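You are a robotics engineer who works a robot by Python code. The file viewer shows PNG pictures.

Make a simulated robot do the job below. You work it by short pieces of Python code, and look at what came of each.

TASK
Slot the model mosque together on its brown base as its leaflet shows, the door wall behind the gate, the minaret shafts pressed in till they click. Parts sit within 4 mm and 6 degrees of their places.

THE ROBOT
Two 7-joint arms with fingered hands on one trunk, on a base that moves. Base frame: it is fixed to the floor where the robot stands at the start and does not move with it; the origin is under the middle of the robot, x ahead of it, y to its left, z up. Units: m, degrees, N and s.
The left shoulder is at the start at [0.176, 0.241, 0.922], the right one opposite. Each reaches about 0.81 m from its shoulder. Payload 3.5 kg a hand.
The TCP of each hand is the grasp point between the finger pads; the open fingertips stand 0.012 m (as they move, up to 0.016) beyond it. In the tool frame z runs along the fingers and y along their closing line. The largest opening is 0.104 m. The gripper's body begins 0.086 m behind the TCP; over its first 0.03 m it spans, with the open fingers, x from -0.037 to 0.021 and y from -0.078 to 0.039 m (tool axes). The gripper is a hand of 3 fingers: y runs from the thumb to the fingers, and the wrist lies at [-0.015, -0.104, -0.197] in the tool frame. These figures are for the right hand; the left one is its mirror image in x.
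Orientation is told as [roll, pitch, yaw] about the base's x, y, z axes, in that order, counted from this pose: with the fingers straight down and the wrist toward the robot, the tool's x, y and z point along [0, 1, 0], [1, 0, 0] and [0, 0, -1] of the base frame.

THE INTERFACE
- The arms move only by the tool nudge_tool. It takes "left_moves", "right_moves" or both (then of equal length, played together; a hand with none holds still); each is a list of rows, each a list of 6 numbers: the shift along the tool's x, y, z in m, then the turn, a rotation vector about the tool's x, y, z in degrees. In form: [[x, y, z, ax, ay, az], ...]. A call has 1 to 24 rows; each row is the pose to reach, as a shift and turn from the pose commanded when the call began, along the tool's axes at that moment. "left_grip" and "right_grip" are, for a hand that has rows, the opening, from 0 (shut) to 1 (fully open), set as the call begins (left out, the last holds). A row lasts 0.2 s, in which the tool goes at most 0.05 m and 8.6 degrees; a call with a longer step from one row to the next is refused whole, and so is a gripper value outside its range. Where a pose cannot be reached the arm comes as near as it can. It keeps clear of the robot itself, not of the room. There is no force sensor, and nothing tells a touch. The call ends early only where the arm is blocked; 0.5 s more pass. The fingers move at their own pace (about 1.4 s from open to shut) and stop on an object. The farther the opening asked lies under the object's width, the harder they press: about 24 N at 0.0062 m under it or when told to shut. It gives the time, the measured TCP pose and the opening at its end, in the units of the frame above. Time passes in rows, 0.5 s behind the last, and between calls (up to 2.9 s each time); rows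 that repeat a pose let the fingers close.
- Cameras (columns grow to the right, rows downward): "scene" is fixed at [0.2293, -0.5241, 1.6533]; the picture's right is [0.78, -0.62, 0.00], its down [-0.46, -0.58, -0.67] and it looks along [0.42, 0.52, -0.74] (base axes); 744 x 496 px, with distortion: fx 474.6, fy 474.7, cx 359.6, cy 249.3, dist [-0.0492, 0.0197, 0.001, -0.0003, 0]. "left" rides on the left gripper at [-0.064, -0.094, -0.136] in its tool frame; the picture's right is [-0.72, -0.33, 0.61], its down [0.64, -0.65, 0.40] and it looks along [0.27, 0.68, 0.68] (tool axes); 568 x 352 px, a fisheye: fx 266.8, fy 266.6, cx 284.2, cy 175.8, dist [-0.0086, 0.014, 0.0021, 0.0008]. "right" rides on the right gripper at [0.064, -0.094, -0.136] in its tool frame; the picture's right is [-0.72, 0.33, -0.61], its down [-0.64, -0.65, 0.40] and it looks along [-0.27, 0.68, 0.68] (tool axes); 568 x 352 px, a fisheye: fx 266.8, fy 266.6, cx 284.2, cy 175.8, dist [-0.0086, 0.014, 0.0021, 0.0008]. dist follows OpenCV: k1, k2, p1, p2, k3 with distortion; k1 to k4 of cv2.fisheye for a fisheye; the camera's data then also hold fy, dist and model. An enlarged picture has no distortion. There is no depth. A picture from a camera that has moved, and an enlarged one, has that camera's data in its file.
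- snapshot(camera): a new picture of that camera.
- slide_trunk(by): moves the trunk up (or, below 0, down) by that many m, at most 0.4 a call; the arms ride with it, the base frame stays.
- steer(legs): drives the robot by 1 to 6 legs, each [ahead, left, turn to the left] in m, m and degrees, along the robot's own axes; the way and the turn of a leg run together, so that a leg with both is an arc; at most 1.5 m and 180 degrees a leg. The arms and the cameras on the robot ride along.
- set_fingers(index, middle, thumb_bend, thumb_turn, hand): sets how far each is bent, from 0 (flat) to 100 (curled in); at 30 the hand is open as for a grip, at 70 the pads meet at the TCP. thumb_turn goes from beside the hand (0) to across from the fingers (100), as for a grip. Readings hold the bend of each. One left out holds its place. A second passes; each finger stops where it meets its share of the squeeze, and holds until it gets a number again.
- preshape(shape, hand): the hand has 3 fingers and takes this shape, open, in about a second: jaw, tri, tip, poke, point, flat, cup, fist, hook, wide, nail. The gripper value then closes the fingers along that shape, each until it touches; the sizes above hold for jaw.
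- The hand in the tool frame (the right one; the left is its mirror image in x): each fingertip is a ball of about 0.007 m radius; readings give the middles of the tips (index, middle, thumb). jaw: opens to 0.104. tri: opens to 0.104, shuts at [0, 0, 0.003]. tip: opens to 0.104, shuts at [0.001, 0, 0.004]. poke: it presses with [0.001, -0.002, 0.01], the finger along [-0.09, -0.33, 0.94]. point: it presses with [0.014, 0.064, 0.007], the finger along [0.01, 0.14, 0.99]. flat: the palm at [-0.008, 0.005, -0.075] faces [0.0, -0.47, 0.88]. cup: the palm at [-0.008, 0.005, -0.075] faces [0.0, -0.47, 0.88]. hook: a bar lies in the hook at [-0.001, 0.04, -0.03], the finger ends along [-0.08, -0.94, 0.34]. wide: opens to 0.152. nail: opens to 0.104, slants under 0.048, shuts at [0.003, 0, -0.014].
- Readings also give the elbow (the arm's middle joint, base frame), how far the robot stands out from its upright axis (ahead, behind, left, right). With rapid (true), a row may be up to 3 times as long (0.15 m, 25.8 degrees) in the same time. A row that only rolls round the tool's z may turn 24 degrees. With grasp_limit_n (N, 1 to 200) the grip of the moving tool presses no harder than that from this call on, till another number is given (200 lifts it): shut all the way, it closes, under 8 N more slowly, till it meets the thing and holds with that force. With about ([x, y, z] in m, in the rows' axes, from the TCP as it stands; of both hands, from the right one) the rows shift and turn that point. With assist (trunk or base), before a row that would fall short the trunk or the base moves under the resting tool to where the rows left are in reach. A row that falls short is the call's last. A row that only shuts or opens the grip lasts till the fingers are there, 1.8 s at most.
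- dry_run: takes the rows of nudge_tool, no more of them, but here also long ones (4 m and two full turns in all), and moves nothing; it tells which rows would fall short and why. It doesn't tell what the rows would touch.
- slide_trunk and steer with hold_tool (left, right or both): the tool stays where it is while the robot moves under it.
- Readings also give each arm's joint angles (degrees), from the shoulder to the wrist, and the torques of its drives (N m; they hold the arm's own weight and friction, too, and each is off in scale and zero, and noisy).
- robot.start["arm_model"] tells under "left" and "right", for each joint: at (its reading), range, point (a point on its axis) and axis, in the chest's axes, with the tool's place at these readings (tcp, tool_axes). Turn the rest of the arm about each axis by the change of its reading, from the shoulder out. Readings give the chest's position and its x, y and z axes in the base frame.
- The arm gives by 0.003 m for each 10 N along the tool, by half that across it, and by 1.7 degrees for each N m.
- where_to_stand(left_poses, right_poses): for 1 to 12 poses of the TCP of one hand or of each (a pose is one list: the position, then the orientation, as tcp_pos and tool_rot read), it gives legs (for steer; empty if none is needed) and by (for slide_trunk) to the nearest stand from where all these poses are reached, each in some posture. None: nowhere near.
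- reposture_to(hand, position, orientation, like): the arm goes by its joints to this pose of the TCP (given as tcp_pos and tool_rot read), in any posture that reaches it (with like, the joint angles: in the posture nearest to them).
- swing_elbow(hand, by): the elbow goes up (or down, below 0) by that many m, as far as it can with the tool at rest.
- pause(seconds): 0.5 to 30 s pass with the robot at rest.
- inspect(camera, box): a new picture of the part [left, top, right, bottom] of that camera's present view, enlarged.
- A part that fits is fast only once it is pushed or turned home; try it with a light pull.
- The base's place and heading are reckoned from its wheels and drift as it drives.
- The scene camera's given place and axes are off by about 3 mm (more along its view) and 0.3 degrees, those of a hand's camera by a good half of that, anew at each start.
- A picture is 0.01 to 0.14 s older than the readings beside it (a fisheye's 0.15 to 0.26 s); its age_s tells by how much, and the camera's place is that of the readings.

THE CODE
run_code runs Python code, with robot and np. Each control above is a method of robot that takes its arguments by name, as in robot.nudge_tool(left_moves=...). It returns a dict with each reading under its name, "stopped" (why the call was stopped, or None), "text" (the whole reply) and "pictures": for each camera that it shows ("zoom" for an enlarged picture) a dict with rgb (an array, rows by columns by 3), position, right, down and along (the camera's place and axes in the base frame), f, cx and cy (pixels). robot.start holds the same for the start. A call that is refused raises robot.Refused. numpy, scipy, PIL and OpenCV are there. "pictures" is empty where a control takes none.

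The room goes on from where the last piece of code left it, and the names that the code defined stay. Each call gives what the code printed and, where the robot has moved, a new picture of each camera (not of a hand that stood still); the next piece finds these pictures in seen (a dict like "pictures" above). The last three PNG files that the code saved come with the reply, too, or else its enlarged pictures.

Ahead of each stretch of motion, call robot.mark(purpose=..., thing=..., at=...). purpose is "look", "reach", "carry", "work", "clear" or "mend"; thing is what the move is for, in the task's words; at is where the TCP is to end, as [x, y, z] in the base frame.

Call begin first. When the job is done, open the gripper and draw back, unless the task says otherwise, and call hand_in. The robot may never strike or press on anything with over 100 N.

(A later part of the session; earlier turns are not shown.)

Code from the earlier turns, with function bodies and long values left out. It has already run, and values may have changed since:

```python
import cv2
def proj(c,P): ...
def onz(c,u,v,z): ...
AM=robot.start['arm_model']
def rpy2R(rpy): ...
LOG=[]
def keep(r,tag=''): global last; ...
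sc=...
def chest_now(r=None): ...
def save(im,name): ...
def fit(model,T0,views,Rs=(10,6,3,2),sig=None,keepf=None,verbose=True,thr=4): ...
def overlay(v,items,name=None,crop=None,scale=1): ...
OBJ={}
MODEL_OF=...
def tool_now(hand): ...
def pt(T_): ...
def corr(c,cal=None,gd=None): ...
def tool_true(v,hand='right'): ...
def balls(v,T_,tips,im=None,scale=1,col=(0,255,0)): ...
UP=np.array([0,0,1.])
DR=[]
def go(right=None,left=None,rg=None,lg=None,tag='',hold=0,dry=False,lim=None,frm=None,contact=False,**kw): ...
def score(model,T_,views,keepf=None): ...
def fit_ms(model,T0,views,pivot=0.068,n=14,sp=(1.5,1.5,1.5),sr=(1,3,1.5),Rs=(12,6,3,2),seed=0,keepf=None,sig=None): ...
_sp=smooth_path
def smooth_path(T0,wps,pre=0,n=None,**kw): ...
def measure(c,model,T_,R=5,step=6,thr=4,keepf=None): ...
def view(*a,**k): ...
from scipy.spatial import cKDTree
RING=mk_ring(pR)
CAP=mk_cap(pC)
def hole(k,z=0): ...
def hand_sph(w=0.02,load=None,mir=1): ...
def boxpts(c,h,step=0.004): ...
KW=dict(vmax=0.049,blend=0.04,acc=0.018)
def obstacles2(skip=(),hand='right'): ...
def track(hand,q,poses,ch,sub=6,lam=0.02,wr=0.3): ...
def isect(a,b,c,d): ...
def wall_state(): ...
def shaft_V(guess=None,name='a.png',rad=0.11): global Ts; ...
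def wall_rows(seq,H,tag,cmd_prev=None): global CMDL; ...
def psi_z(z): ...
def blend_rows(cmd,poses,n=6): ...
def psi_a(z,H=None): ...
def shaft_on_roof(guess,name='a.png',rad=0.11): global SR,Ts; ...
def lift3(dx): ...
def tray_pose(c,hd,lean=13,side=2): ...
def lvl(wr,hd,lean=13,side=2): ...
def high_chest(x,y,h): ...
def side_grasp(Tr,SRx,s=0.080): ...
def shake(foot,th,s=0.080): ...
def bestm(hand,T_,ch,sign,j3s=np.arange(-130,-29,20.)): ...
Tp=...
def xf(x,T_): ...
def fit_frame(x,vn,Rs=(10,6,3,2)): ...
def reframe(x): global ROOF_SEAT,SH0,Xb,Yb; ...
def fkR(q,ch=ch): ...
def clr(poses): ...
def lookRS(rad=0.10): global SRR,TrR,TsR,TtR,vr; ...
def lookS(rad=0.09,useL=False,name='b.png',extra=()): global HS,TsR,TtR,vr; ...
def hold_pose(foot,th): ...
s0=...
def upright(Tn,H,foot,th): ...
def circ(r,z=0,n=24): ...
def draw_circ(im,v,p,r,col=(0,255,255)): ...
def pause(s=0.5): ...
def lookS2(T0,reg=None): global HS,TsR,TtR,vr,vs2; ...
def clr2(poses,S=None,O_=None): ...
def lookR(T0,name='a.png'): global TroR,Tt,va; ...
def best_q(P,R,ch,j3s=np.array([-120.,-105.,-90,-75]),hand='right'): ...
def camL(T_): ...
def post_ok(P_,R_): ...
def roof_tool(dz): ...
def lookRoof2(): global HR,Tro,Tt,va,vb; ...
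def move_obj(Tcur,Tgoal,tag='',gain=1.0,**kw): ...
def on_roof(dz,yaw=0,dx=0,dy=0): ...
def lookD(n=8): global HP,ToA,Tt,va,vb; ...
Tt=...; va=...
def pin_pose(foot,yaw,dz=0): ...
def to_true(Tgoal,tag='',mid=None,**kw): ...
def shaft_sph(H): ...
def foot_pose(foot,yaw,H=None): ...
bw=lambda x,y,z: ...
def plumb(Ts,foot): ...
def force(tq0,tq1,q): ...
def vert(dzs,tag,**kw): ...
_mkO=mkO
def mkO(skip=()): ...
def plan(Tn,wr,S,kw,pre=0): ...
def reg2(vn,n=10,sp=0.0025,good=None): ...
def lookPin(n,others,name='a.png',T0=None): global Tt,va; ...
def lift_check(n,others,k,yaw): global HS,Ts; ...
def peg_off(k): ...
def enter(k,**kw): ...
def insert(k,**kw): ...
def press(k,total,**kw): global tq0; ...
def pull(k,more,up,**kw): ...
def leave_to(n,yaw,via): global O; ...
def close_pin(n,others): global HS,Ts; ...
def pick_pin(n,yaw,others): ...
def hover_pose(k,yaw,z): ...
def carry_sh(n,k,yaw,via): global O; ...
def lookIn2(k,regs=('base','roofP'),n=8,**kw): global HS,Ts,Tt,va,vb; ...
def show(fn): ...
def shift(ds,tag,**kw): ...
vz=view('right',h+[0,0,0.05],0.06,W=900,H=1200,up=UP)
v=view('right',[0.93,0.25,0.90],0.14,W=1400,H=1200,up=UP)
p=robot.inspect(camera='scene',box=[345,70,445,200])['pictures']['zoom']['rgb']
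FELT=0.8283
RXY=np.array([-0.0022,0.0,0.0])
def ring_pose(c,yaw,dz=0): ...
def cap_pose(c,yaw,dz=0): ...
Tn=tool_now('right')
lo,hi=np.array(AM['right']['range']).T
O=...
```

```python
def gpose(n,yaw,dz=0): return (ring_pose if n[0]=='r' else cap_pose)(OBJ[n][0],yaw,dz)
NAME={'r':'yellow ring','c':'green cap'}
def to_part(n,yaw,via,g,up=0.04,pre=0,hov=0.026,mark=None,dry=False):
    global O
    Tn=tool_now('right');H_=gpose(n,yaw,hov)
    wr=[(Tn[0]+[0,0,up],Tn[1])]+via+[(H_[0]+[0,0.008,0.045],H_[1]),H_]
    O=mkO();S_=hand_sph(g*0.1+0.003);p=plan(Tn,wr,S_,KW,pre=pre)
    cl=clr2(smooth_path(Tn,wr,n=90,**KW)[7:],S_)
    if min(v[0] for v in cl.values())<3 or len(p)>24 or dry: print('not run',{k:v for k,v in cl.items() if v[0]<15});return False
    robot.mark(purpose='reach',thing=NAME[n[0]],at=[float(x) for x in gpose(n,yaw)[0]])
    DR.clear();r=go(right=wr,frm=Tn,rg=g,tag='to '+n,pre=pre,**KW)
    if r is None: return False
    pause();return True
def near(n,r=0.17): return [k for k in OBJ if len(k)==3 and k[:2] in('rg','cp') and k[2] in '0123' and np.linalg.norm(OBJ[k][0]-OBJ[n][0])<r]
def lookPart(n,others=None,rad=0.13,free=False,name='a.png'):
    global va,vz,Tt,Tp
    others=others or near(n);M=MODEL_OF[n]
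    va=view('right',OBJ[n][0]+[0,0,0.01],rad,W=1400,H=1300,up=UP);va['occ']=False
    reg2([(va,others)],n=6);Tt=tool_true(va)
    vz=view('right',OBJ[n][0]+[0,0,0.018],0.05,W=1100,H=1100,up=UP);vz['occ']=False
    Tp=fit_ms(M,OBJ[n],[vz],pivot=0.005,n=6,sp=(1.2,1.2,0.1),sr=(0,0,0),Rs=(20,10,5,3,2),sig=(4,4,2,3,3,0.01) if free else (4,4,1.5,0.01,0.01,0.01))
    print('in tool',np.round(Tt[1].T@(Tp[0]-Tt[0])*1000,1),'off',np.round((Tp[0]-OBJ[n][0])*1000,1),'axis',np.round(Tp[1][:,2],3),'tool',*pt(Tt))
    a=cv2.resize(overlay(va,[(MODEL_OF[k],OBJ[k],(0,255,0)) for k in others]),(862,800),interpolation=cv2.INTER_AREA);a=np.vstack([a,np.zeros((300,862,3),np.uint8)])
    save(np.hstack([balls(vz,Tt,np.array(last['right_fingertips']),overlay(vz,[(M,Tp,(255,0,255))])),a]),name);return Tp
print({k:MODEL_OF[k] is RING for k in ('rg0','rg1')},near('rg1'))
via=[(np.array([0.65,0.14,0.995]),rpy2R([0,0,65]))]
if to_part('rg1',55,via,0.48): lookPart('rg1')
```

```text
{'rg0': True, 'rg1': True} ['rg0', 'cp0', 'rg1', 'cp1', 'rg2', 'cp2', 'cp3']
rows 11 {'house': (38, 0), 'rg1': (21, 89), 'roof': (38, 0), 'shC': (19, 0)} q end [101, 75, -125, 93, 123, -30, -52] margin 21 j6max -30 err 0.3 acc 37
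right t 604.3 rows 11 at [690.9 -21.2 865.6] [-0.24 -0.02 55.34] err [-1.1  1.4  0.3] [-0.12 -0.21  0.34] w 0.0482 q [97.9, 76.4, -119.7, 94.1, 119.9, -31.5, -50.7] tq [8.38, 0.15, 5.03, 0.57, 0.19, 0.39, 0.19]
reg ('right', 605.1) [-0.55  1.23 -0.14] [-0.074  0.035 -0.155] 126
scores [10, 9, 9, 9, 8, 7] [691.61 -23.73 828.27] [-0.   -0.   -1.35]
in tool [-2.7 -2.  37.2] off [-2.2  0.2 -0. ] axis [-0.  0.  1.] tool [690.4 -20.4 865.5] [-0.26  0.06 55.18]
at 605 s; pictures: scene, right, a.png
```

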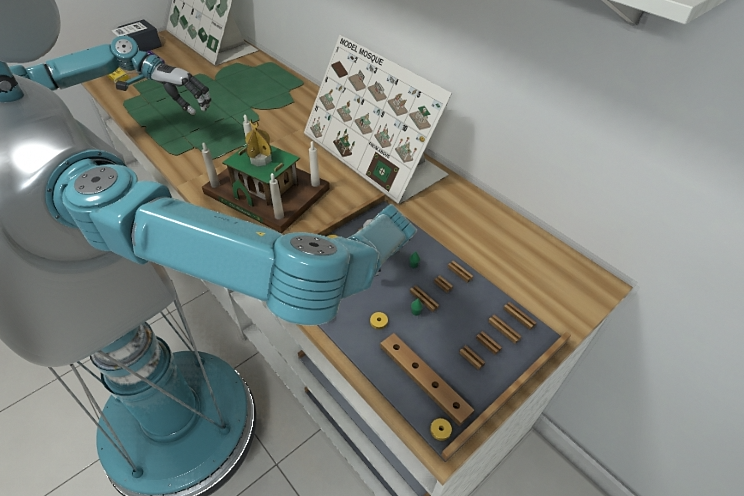

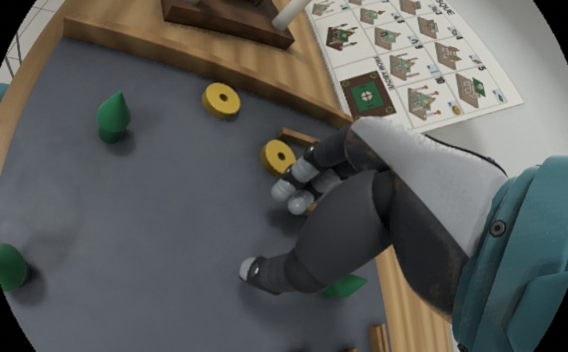

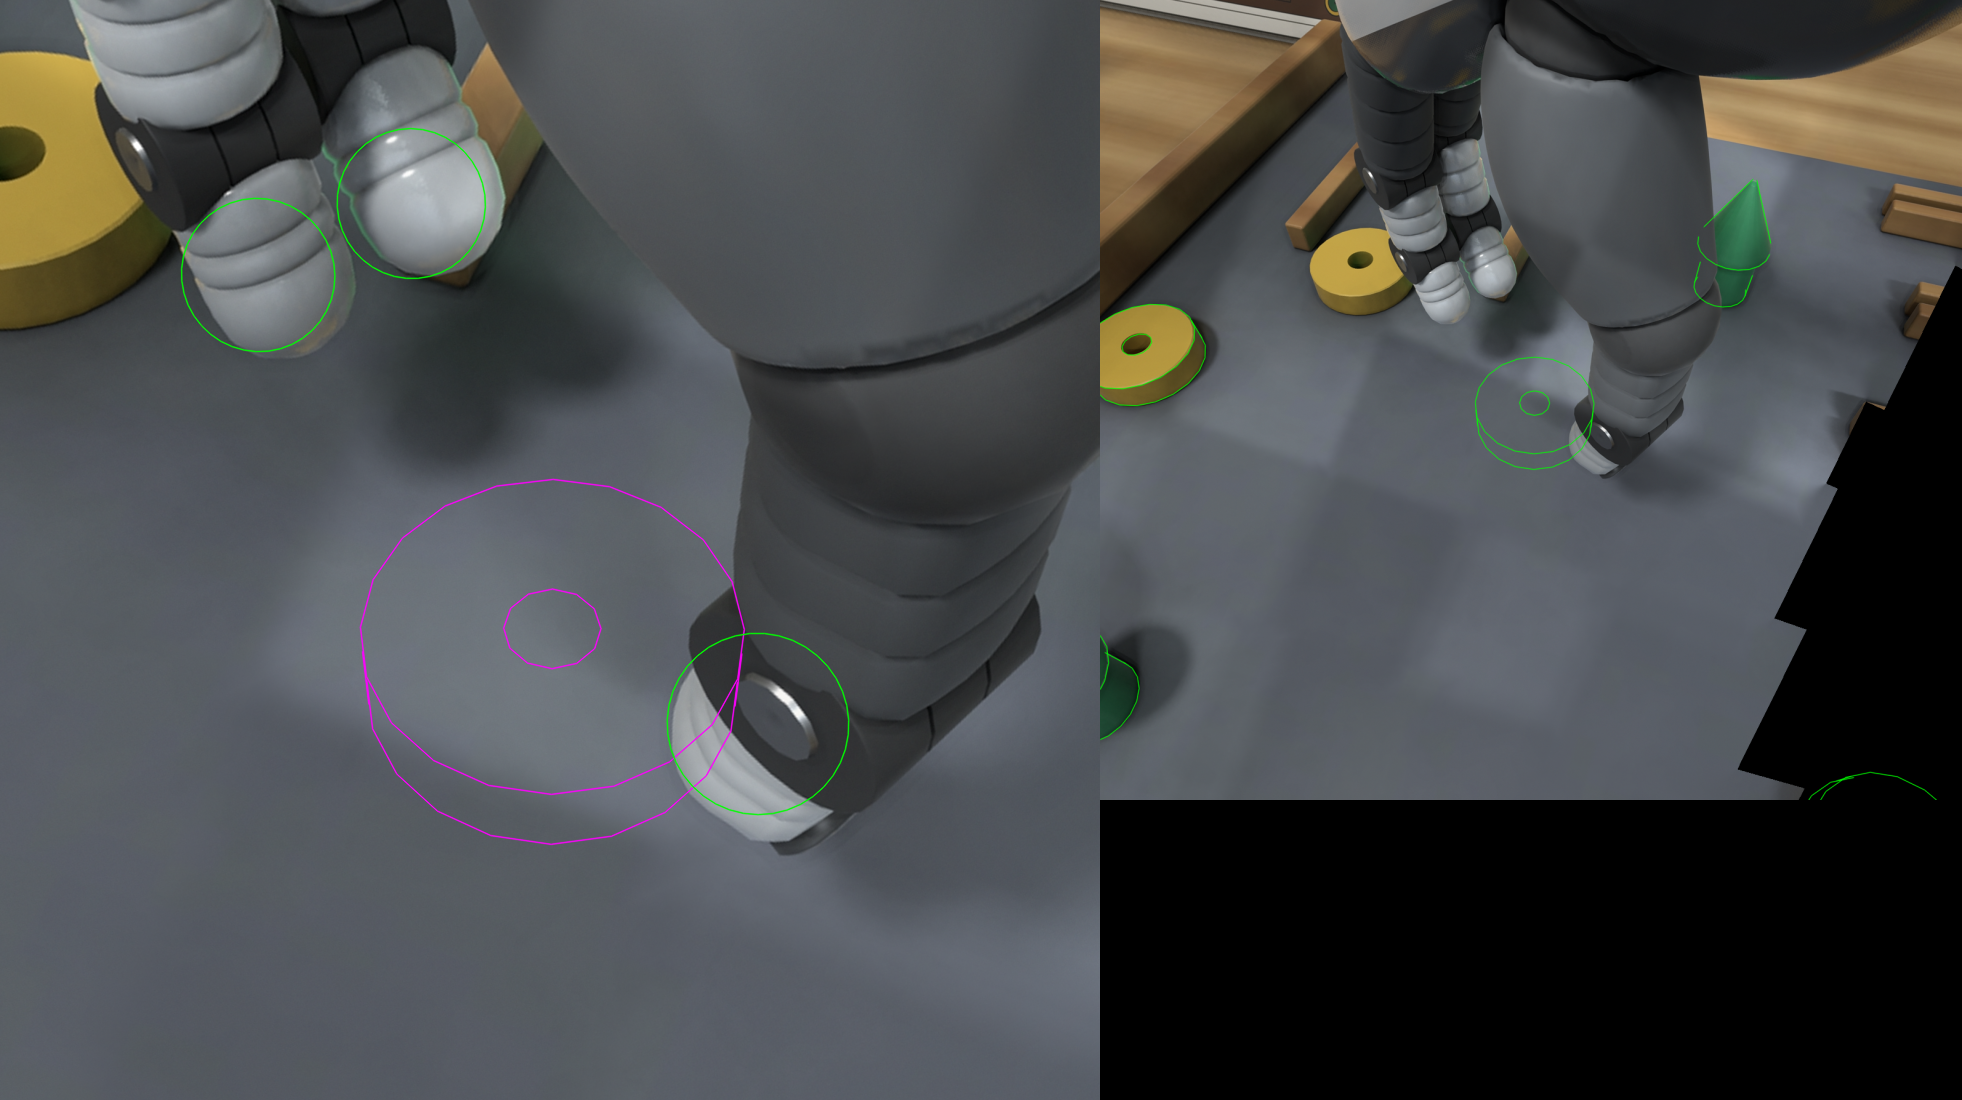

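```python
c=corr(va)
print('ring now',onz(c,np.array([(1360-1100)*1400/862,260*1300/800]),FELT+0.009))
ims=[]
for t,r in LOG[::-1]:
    if r.get('pictures') and 'scene' in r['pictures']:
        ims.append((t,r['clock'],r['pictures']['scene']))
print([(a,b) for a,b,_ in ims[:6]])
sc=ims[0][2];print({k:v for k,v in sc.items() if k!='rgb'})
for k in ['rg0','rg1','rg2','rg3','cp0','cp1','cp2','cp3']:
    print(k,np.round(proj(sc,[OBJ[k][0]+[0,0,0.009]]),1))
s0=robot.start['pictures']['scene']['rgb']
row=[cv2.resize(x[190:350,290:470],None,fx=3.5,fy=3.5,interpolation=cv2.INTER_CUBIC) for x in (s0,ims[1][2]['rgb'],ims[0][2]['rgb'])]
save(np.hstack(row),'a.png')
```

```text
Traceback (most recent call last):
  File "code348", line 2, in <module>
    print('ring now',onz(c,np.array([(1360-1100)*1400/862,260*1300/800]),FELT+0.009))
                     ~~~^^^^^^^^^^^^^^^^^^^^^^^^^^^^^^^^^^^^^^^^^^^^^^^^^^^^^^^^^^^^
TypeError: onz() missing 1 required positional argument: 'z'
at 605 s; pictures: none, as the robot has not moved
```

```python
c=corr(va)
print('ring now',onz(c,(1360-1100)*1400/862,260*1300/800,FELT+0.009))
ims=[]
for t,r in LOG[::-1]:
    if r.get('pictures') and 'scene' in r['pictures']:
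        ims.append((t,r['clock'],r['pictures']['scene']))
print([(a,b) for a,b,_ in ims[:6]])
sc=robot.start['pictures']['scene']
for k in ['rg0','rg1','rg2','rg3','cp0','cp1','cp2','cp3']:
    print(k,np.round(proj(sc,[OBJ[k][0]+[0,0,0.009]]),1))
s0=sc['rgb']
row=[cv2.resize(x[190:350,290:470],None,fx=3.5,fy=3.5,interpolation=cv2.INTER_CUBIC) for x in [s0]+[x[2]['rgb'] for x in ims[:2][::-1]]]
save(np.hstack(row),'a.png')
v=view('right',[0.70,0.03,0.83],0.2,W=1600,H=1300,up=UP);save(v['rgb'],'b.png')
```

```text
ring now [0.7322 0.0566 0.8373]
[]
rg0 [[340.  239.2]]
rg1 [[382.7 267.8]]
rg2 [[385.1 319.8]]
rg3 [[445.1 430.5]]
cp0 [[421.8 263.1]]
cp1 [[422.8 310.4]]
cp2 [[322.4 272.9]]
cp3 [[331.3 314.5]]
at 605 s; pictures: a.png, b.png
```

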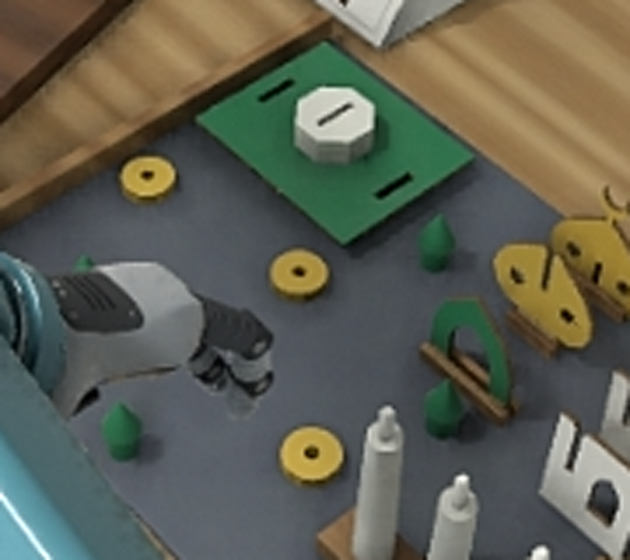

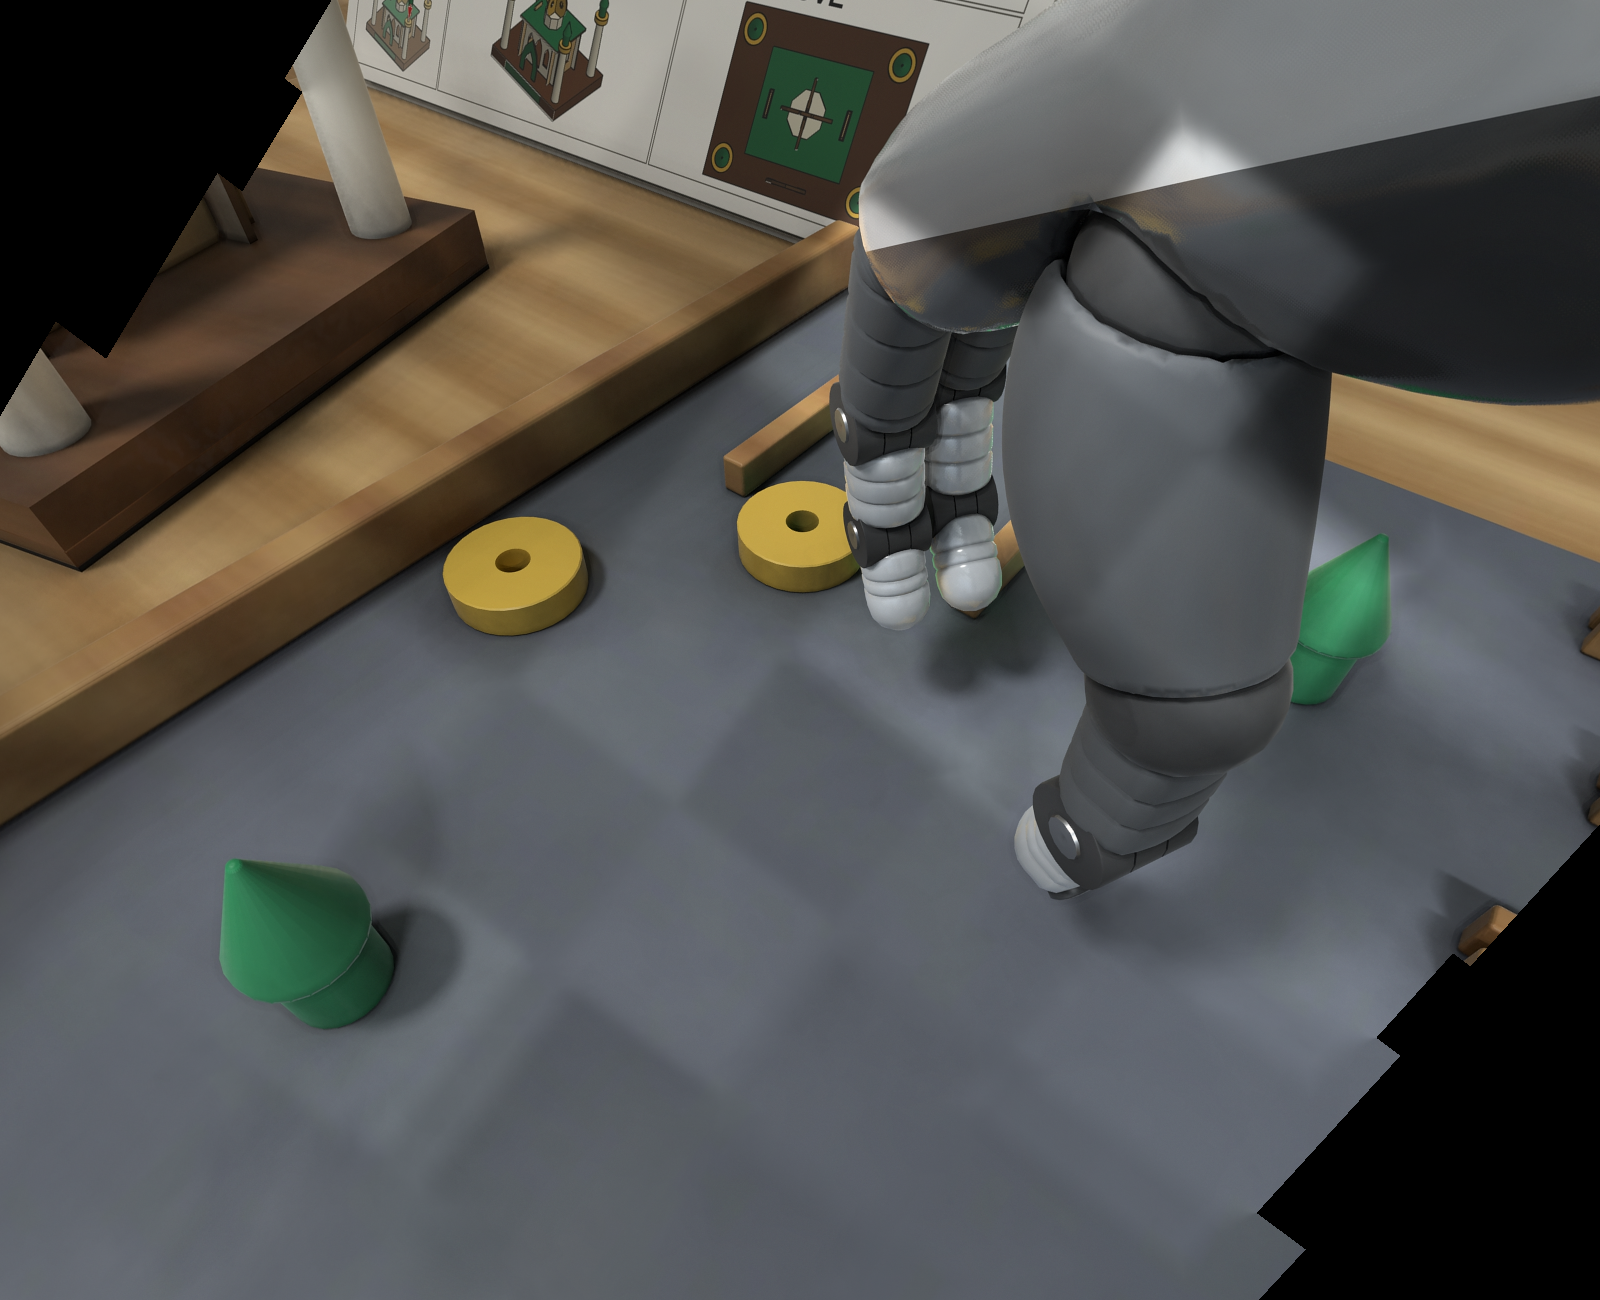

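```python
for t,r in LOG[-4:]:
    print(t,r['clock'],r['right_tcp_pos'],r['right_tool_rot'],r['right_joint angles'],r['chest position'],r['chest axes'][2],r.get('stopped'),r['right_elbow'])
print(LOG[-2][1]['text'][:400])
r0=LOG[-3][1];T0=(np.array(r0['right_tcp_pos']),rpy2R(r0['right_tool_rot']));H_=gpose('rg1',55,0.026)
wr=[(T0[0]+[0,0,0.04],T0[1])]+via+[(H_[0]+[0,0.008,0.045],H_[1]),H_]
p=smooth_path(T0,wr,**KW);ch=(np.array(r0['chest position']),np.array(r0['chest axes']).T)
o=track('right',r0['right_joint angles'],p,ch)
for x,q in zip(p,o): print(np.round(x[0]*1000),np.round(q[0]))
```

```text
press+pull C 601.2 [0.6153, 0.2459, 0.9696] [0.0, -3.2, 71.6] [115.2, 50.1, -122.6, 122.0, 81.9, -28.7, 12.5] [0.2128, 0.297, 1.2152] [0.1197, 0.0201, 0.9926] None [0.5107, -0.1134, 1.2629]
pause 601.7 [0.6154, 0.2459, 0.9701] [0.0, -3.2, 71.6] [115.3, 50.1, -122.6, 121.9, 81.9, -28.7, 12.5] [0.2126, 0.297, 1.2152] [0.1195, 0.02, 0.9926] None [0.5098, -0.1169, 1.2641]
to rg1 604.3 [0.6904, -0.0208, 0.8652] [-0.3, 0.0, 55.3] [97.9, 76.4, -119.7, 94.1, 119.9, -31.5, -50.7] [0.2123, 0.2983, 1.2126] [0.12, 0.0203, 0.9926] None [0.4123, -0.2018, 1.1989]
pause 605.1 [0.6901, -0.0207, 0.8652] [-0.3, 0.0, 55.3] [98.0, 76.4, -119.7, 94.2, 119.7, -31.5, -50.5] [0.2123, 0.2983, 1.2126] [0.12, 0.0203, 0.9926] None [0.4123, -0.2018, 1.1989]
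clock: 604.3
left_tcp_pos: [0.6263, 0.6361, 0.9634]
left_tool_rot: [-0.2, -27.0, -54.3]
left_width: 0.0286
left_shape: jaw
left_bend: [58.0, 58.0, 59.0, 100.0]
left_fingertips: [[-0.0062, 0.0231, 0.0047], [0.0113, 0.0222, 0.0034], [-0.0003, -0.024, 0.0031]]
left_joint angles: [39.6, 61.4, -34.2, 92.6, 120.4, -53.1, -64.0]
left_joint torques: [9.37, 7.23, 5.78, 1.99, 0.64, 0.27, 0.0]
left_elbow: [0
[615. 246. 981.] [ 117.   50. -122.  122.   84.  -30.   11.]
[ 617.  242. 1003.] [ 119.   52. -121.  123.   90.  -32.    8.]
[ 627.  209. 1005.] [ 121.   57. -121.  122.   94.  -35.    2.]
[641. 166. 998.] [ 121.   63. -122.  120.   98.  -38.   -6.]
[654. 126. 986.] [ 120.   68. -123.  117.  100.  -39.  -13.]
[664.  87. 966.] [ 118.   72. -124.  113.  102.  -39.  -20.]
[675.  48. 945.] [ 115.   76. -125.  109.  106.  -38.  -28.]
[685.  10. 924.] [ 112.   78. -125.  103.  111.  -37.  -37.]
[692. -16. 898.] [ 108.   77. -125.   97.  117.  -34.  -45.]
[692. -21. 875.] [ 103.   76. -125.   95.  121.  -31.  -50.]
[692. -23. 865.] [ 101.   75. -125.   93.  123.  -30.  -52.]
at 605 s; pictures: none, as the robot has not moved
```

```python
OBJ['rg1']=(np.array([0.7322,0.0566,FELT]),OBJ['rg1'][1])
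va=view('right',[0.70,0.03,0.83],0.2,W=1600,H=1300,up=UP);va['occ']=False
reg2([(va,['rg0','cp2','cp0','base'])],n=6);Tt=tool_true(va);c=corr(va)
OBJ['rg1']=fit_ms(RING,OBJ['rg1'],[va],pivot=0.005,n=6,sp=(1.2,1.2,0.1),sr=(0,0,0),Rs=(12,5,3,2),sig=(4,4,0.3,0.01,0.01,0.01))
for px in [(743,496),(727,485),(975,618)]: print(px,onz(c,*px,FELT))
for px in [(742,470),(724,458),(830,385),(1012,522)]: print(px,'top',onz(c,*px,FELT+0.012))
im=overlay(va,[(MODEL_OF[k],OBJ[k],(0,255,0)) for k in ['rg0','rg1','cp2','cp0','base','shB','shC']]);save(im,'a.png')
vs=view('scene',[0.66,0.30,0.9],0.22,W=1400,H=1100,up=UP)
save(overlay(vs,[(MODEL_OF[k],OBJ[k],(255,0,255)) for k in ['base','shA','shB','shC','shD','roofP','gateP','domeAP','domeBP']]),'b.png')
```

```text
reg ('right', 605.1) [-1.08  1.19 -0.62] [-0.016 -0.121 -0.211] 241
scores [46, 46, 46, 46, 46, 46] [732.06  56.36 828.35] [ 0.   -0.   -1.35]
(743, 496) [0.7385 0.0839 0.8283]
(727, 485) [0.7394 0.0911 0.8283]
(975, 618) [0.7388 0.0034 0.8283]
(742, 470) top [0.7363 0.0817 0.8403]
(724, 458) top [0.7372 0.0894 0.8403]
(830, 385) top [0.7869 0.0886 0.8403]
(1012, 522) top [0.765  0.0098 0.8403]
at 605 s; pictures: a.png, b.png
```

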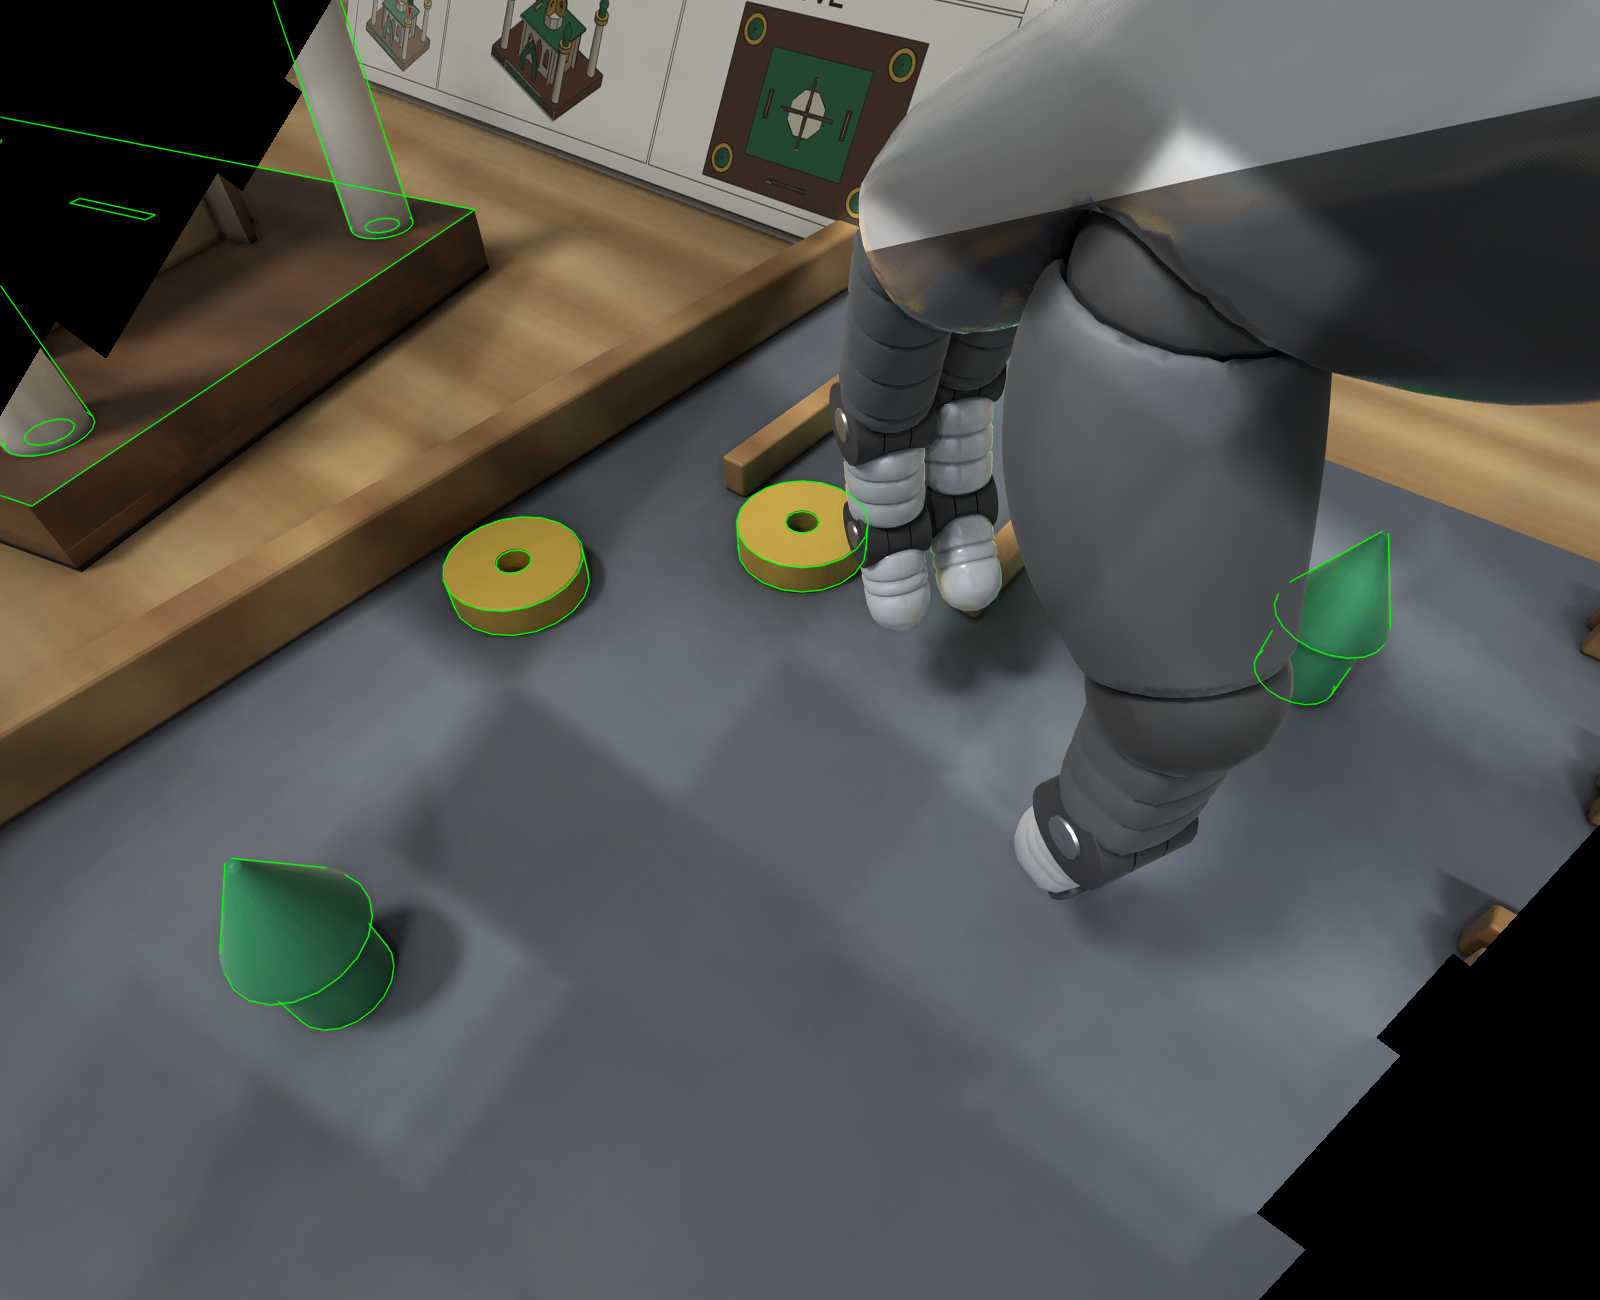

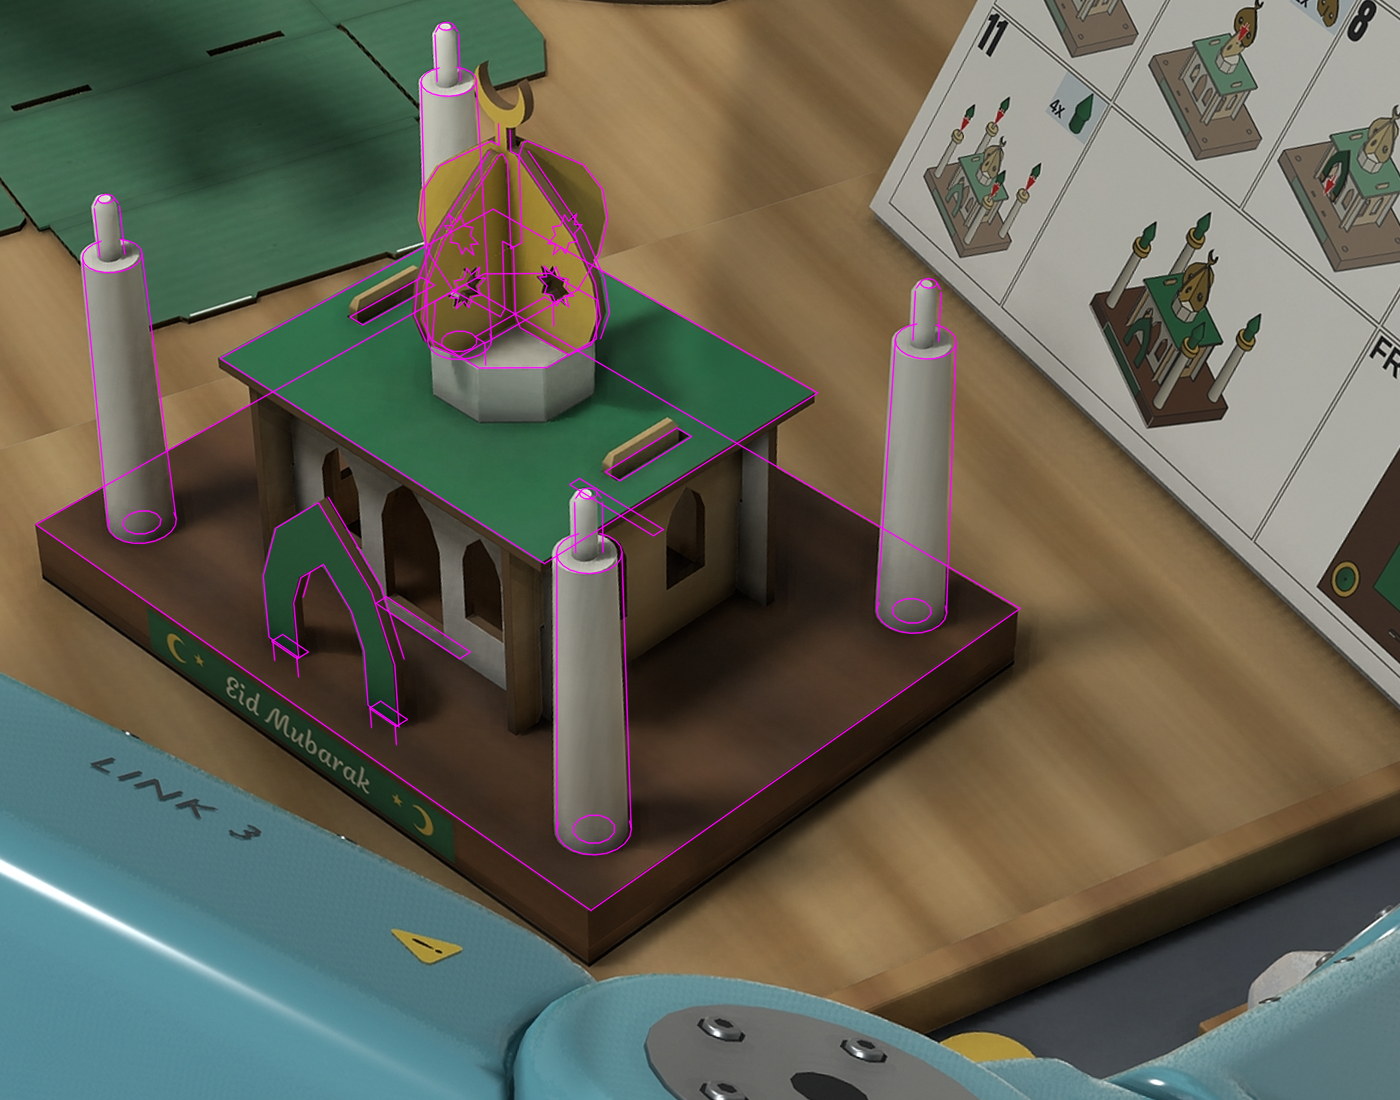

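```python
_mkO2=mkO
def mkO(skip=()):
    O_=_mkO2(skip)
    O_['bars']=cKDTree(np.concatenate([boxpts(np.array([0.788,y,FELT+0.006]),np.array([.05,.004,.006]),0.003) for y in (0.0875,0.0075)]))
    return O_
O=mkO();Tn=tool_now('right');H_=gpose('rg1',6,0.022)
wr=[((Tn[0]+H_[0])/2+[-0.004,0,0.012],rpy2R([0,0,30])),H_];kw=dict(vmax=0.03,wmax=6.5,blend=0.04,acc=0.01)
plan(Tn,wr+[gpose('rg1',6)],hand_sph(0.051),kw)
cl=clr2(smooth_path(Tn,wr,n=90,**kw),hand_sph(0.051));print(cl)
if min(v[0] for v in cl.values())>8:
    robot.mark(purpose='mend',thing='yellow ring',at=[float(x) for x in gpose('rg1',6)[0]])
    to_true(H_,'over rg1',mid=wr[:1],**kw);pause();lookPart('rg1',others=['rg0','rg1','cp2','base'],rad=0.17)
```

```text
rows 11 {'rg0': (29, 89), 'rg1': (7, 89), 'bars': (7, 89)} q end [91, 61, -116, 105, 35, -44, 79] margin 19 j6max -24 err 0.7 acc 12
{'rg0': (37, 89), 'cp0': (67, 0), 'rg1': (17, 74), 'rg2': (78, 0), 'rim': (70, 89), 'bars': (15, 89)}
right t 607.5 rows 10 at [734.8  55.2 860.3] [0.16 0.38 5.9 ] err [ 2.3 -2.6 -1.4] [ 0.02  0.33 -0.32] w 0.0482 q [90.6, 62.8, -111.9, 106.4, 39.4, -46.5, 73.6] tq [11.32, 0.81, 5.6, 0.63, -0.29, 0.15, 0.11]
reg ('right', 608.0) [0.37 0.36 0.19] [ 0.03   0.026 -0.031] 169
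scores [177, 177, 177, 177, 177, 177] [732.08  56.39 828.33] [ 0.    0.   -1.35]
in tool [ 0.8 -2.8 32.3] off [ 0.  0. -0.] axis [ 0. -0.  1.] tool [735.2  55.8 860.6] [0.18 0.4  5.94]
at 608 s; pictures: scene, right, a.png
```

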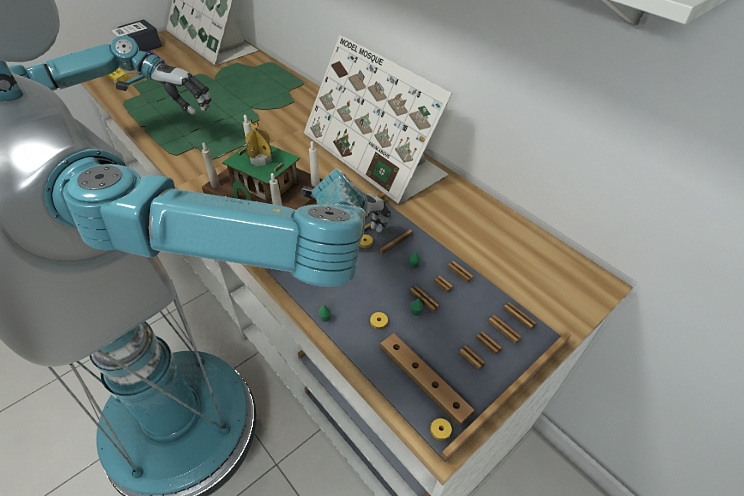

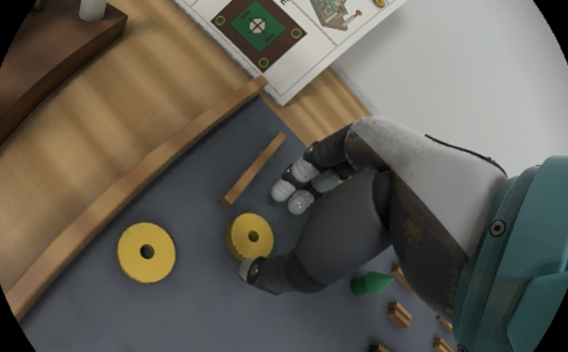

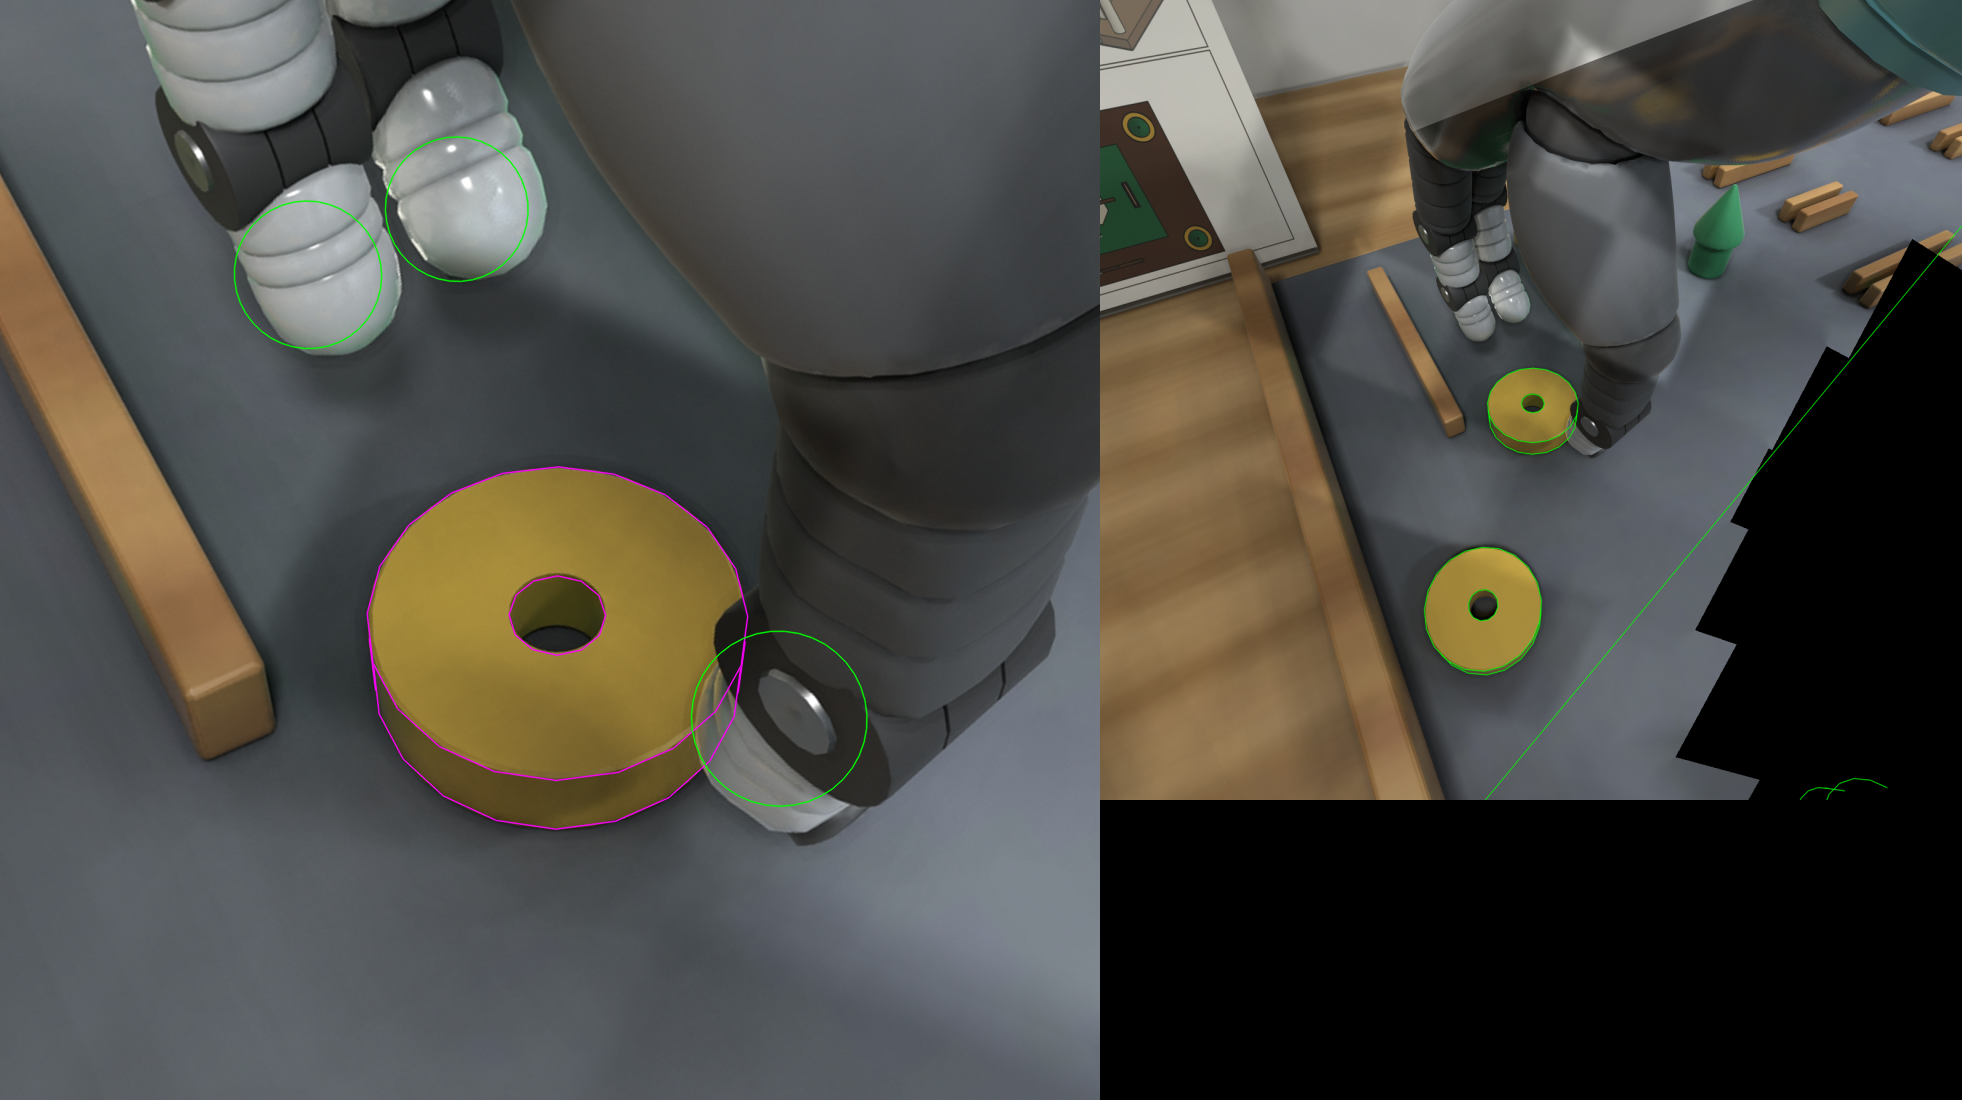

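```python
tq0=last['right_joint torques']
robot.mark(purpose='reach',thing='yellow ring',at=[float(x) for x in gpose('rg1',6)[0]])
G_=ring_pose(Tp[0],6,0.0)
to_true(G_,'down rg1',mid=[(G_[0]+[0,0,0.011],G_[1])],vmax=0.008,acc=0.004);pause()
print('force',force(tq0,last['right_joint torques'],last['right_joint angles']),last['right_fingertips'])
lookPart('rg1',others=['rg0','rg1','cp0'],rad=0.15)
```

```text
right t 609.0 rows 4 at [731.1  58.4 841.8] [-0.22  0.05  5.82] err [-0.5  0.2  2.6] [-0.2   0.06 -0.21] w 0.0482 q [87.1, 61.4, -111.6, 105.3, 34.8, -45.8, 77.0] tq [10.28, 1.03, 5.48, 0.77, -0.47, 0.28, 0.2]
force [ 0.4  0.1 -0.8] [[0.006, 0.0323, 0.0042], [-0.0105, 0.0318, 0.004], [-0.0001, -0.0331, 0.0028]]
reg ('right', 609.5) [ 0.92  0.38 -1.47] [-0.018  0.024 -0.047] 235
scores [193, 193, 193, 193, 193, 193] [731.86  56.27 828.6 ] [-0.    0.   -1.35]
in tool [-2.5 -0.3 11.6] off [-0.2 -0.1  0.3] axis [0. 0. 1.] tool [731.9  58.8 840.2] [-0.23  0.07  5.78]
at 610 s; pictures: scene, right, a.png
```

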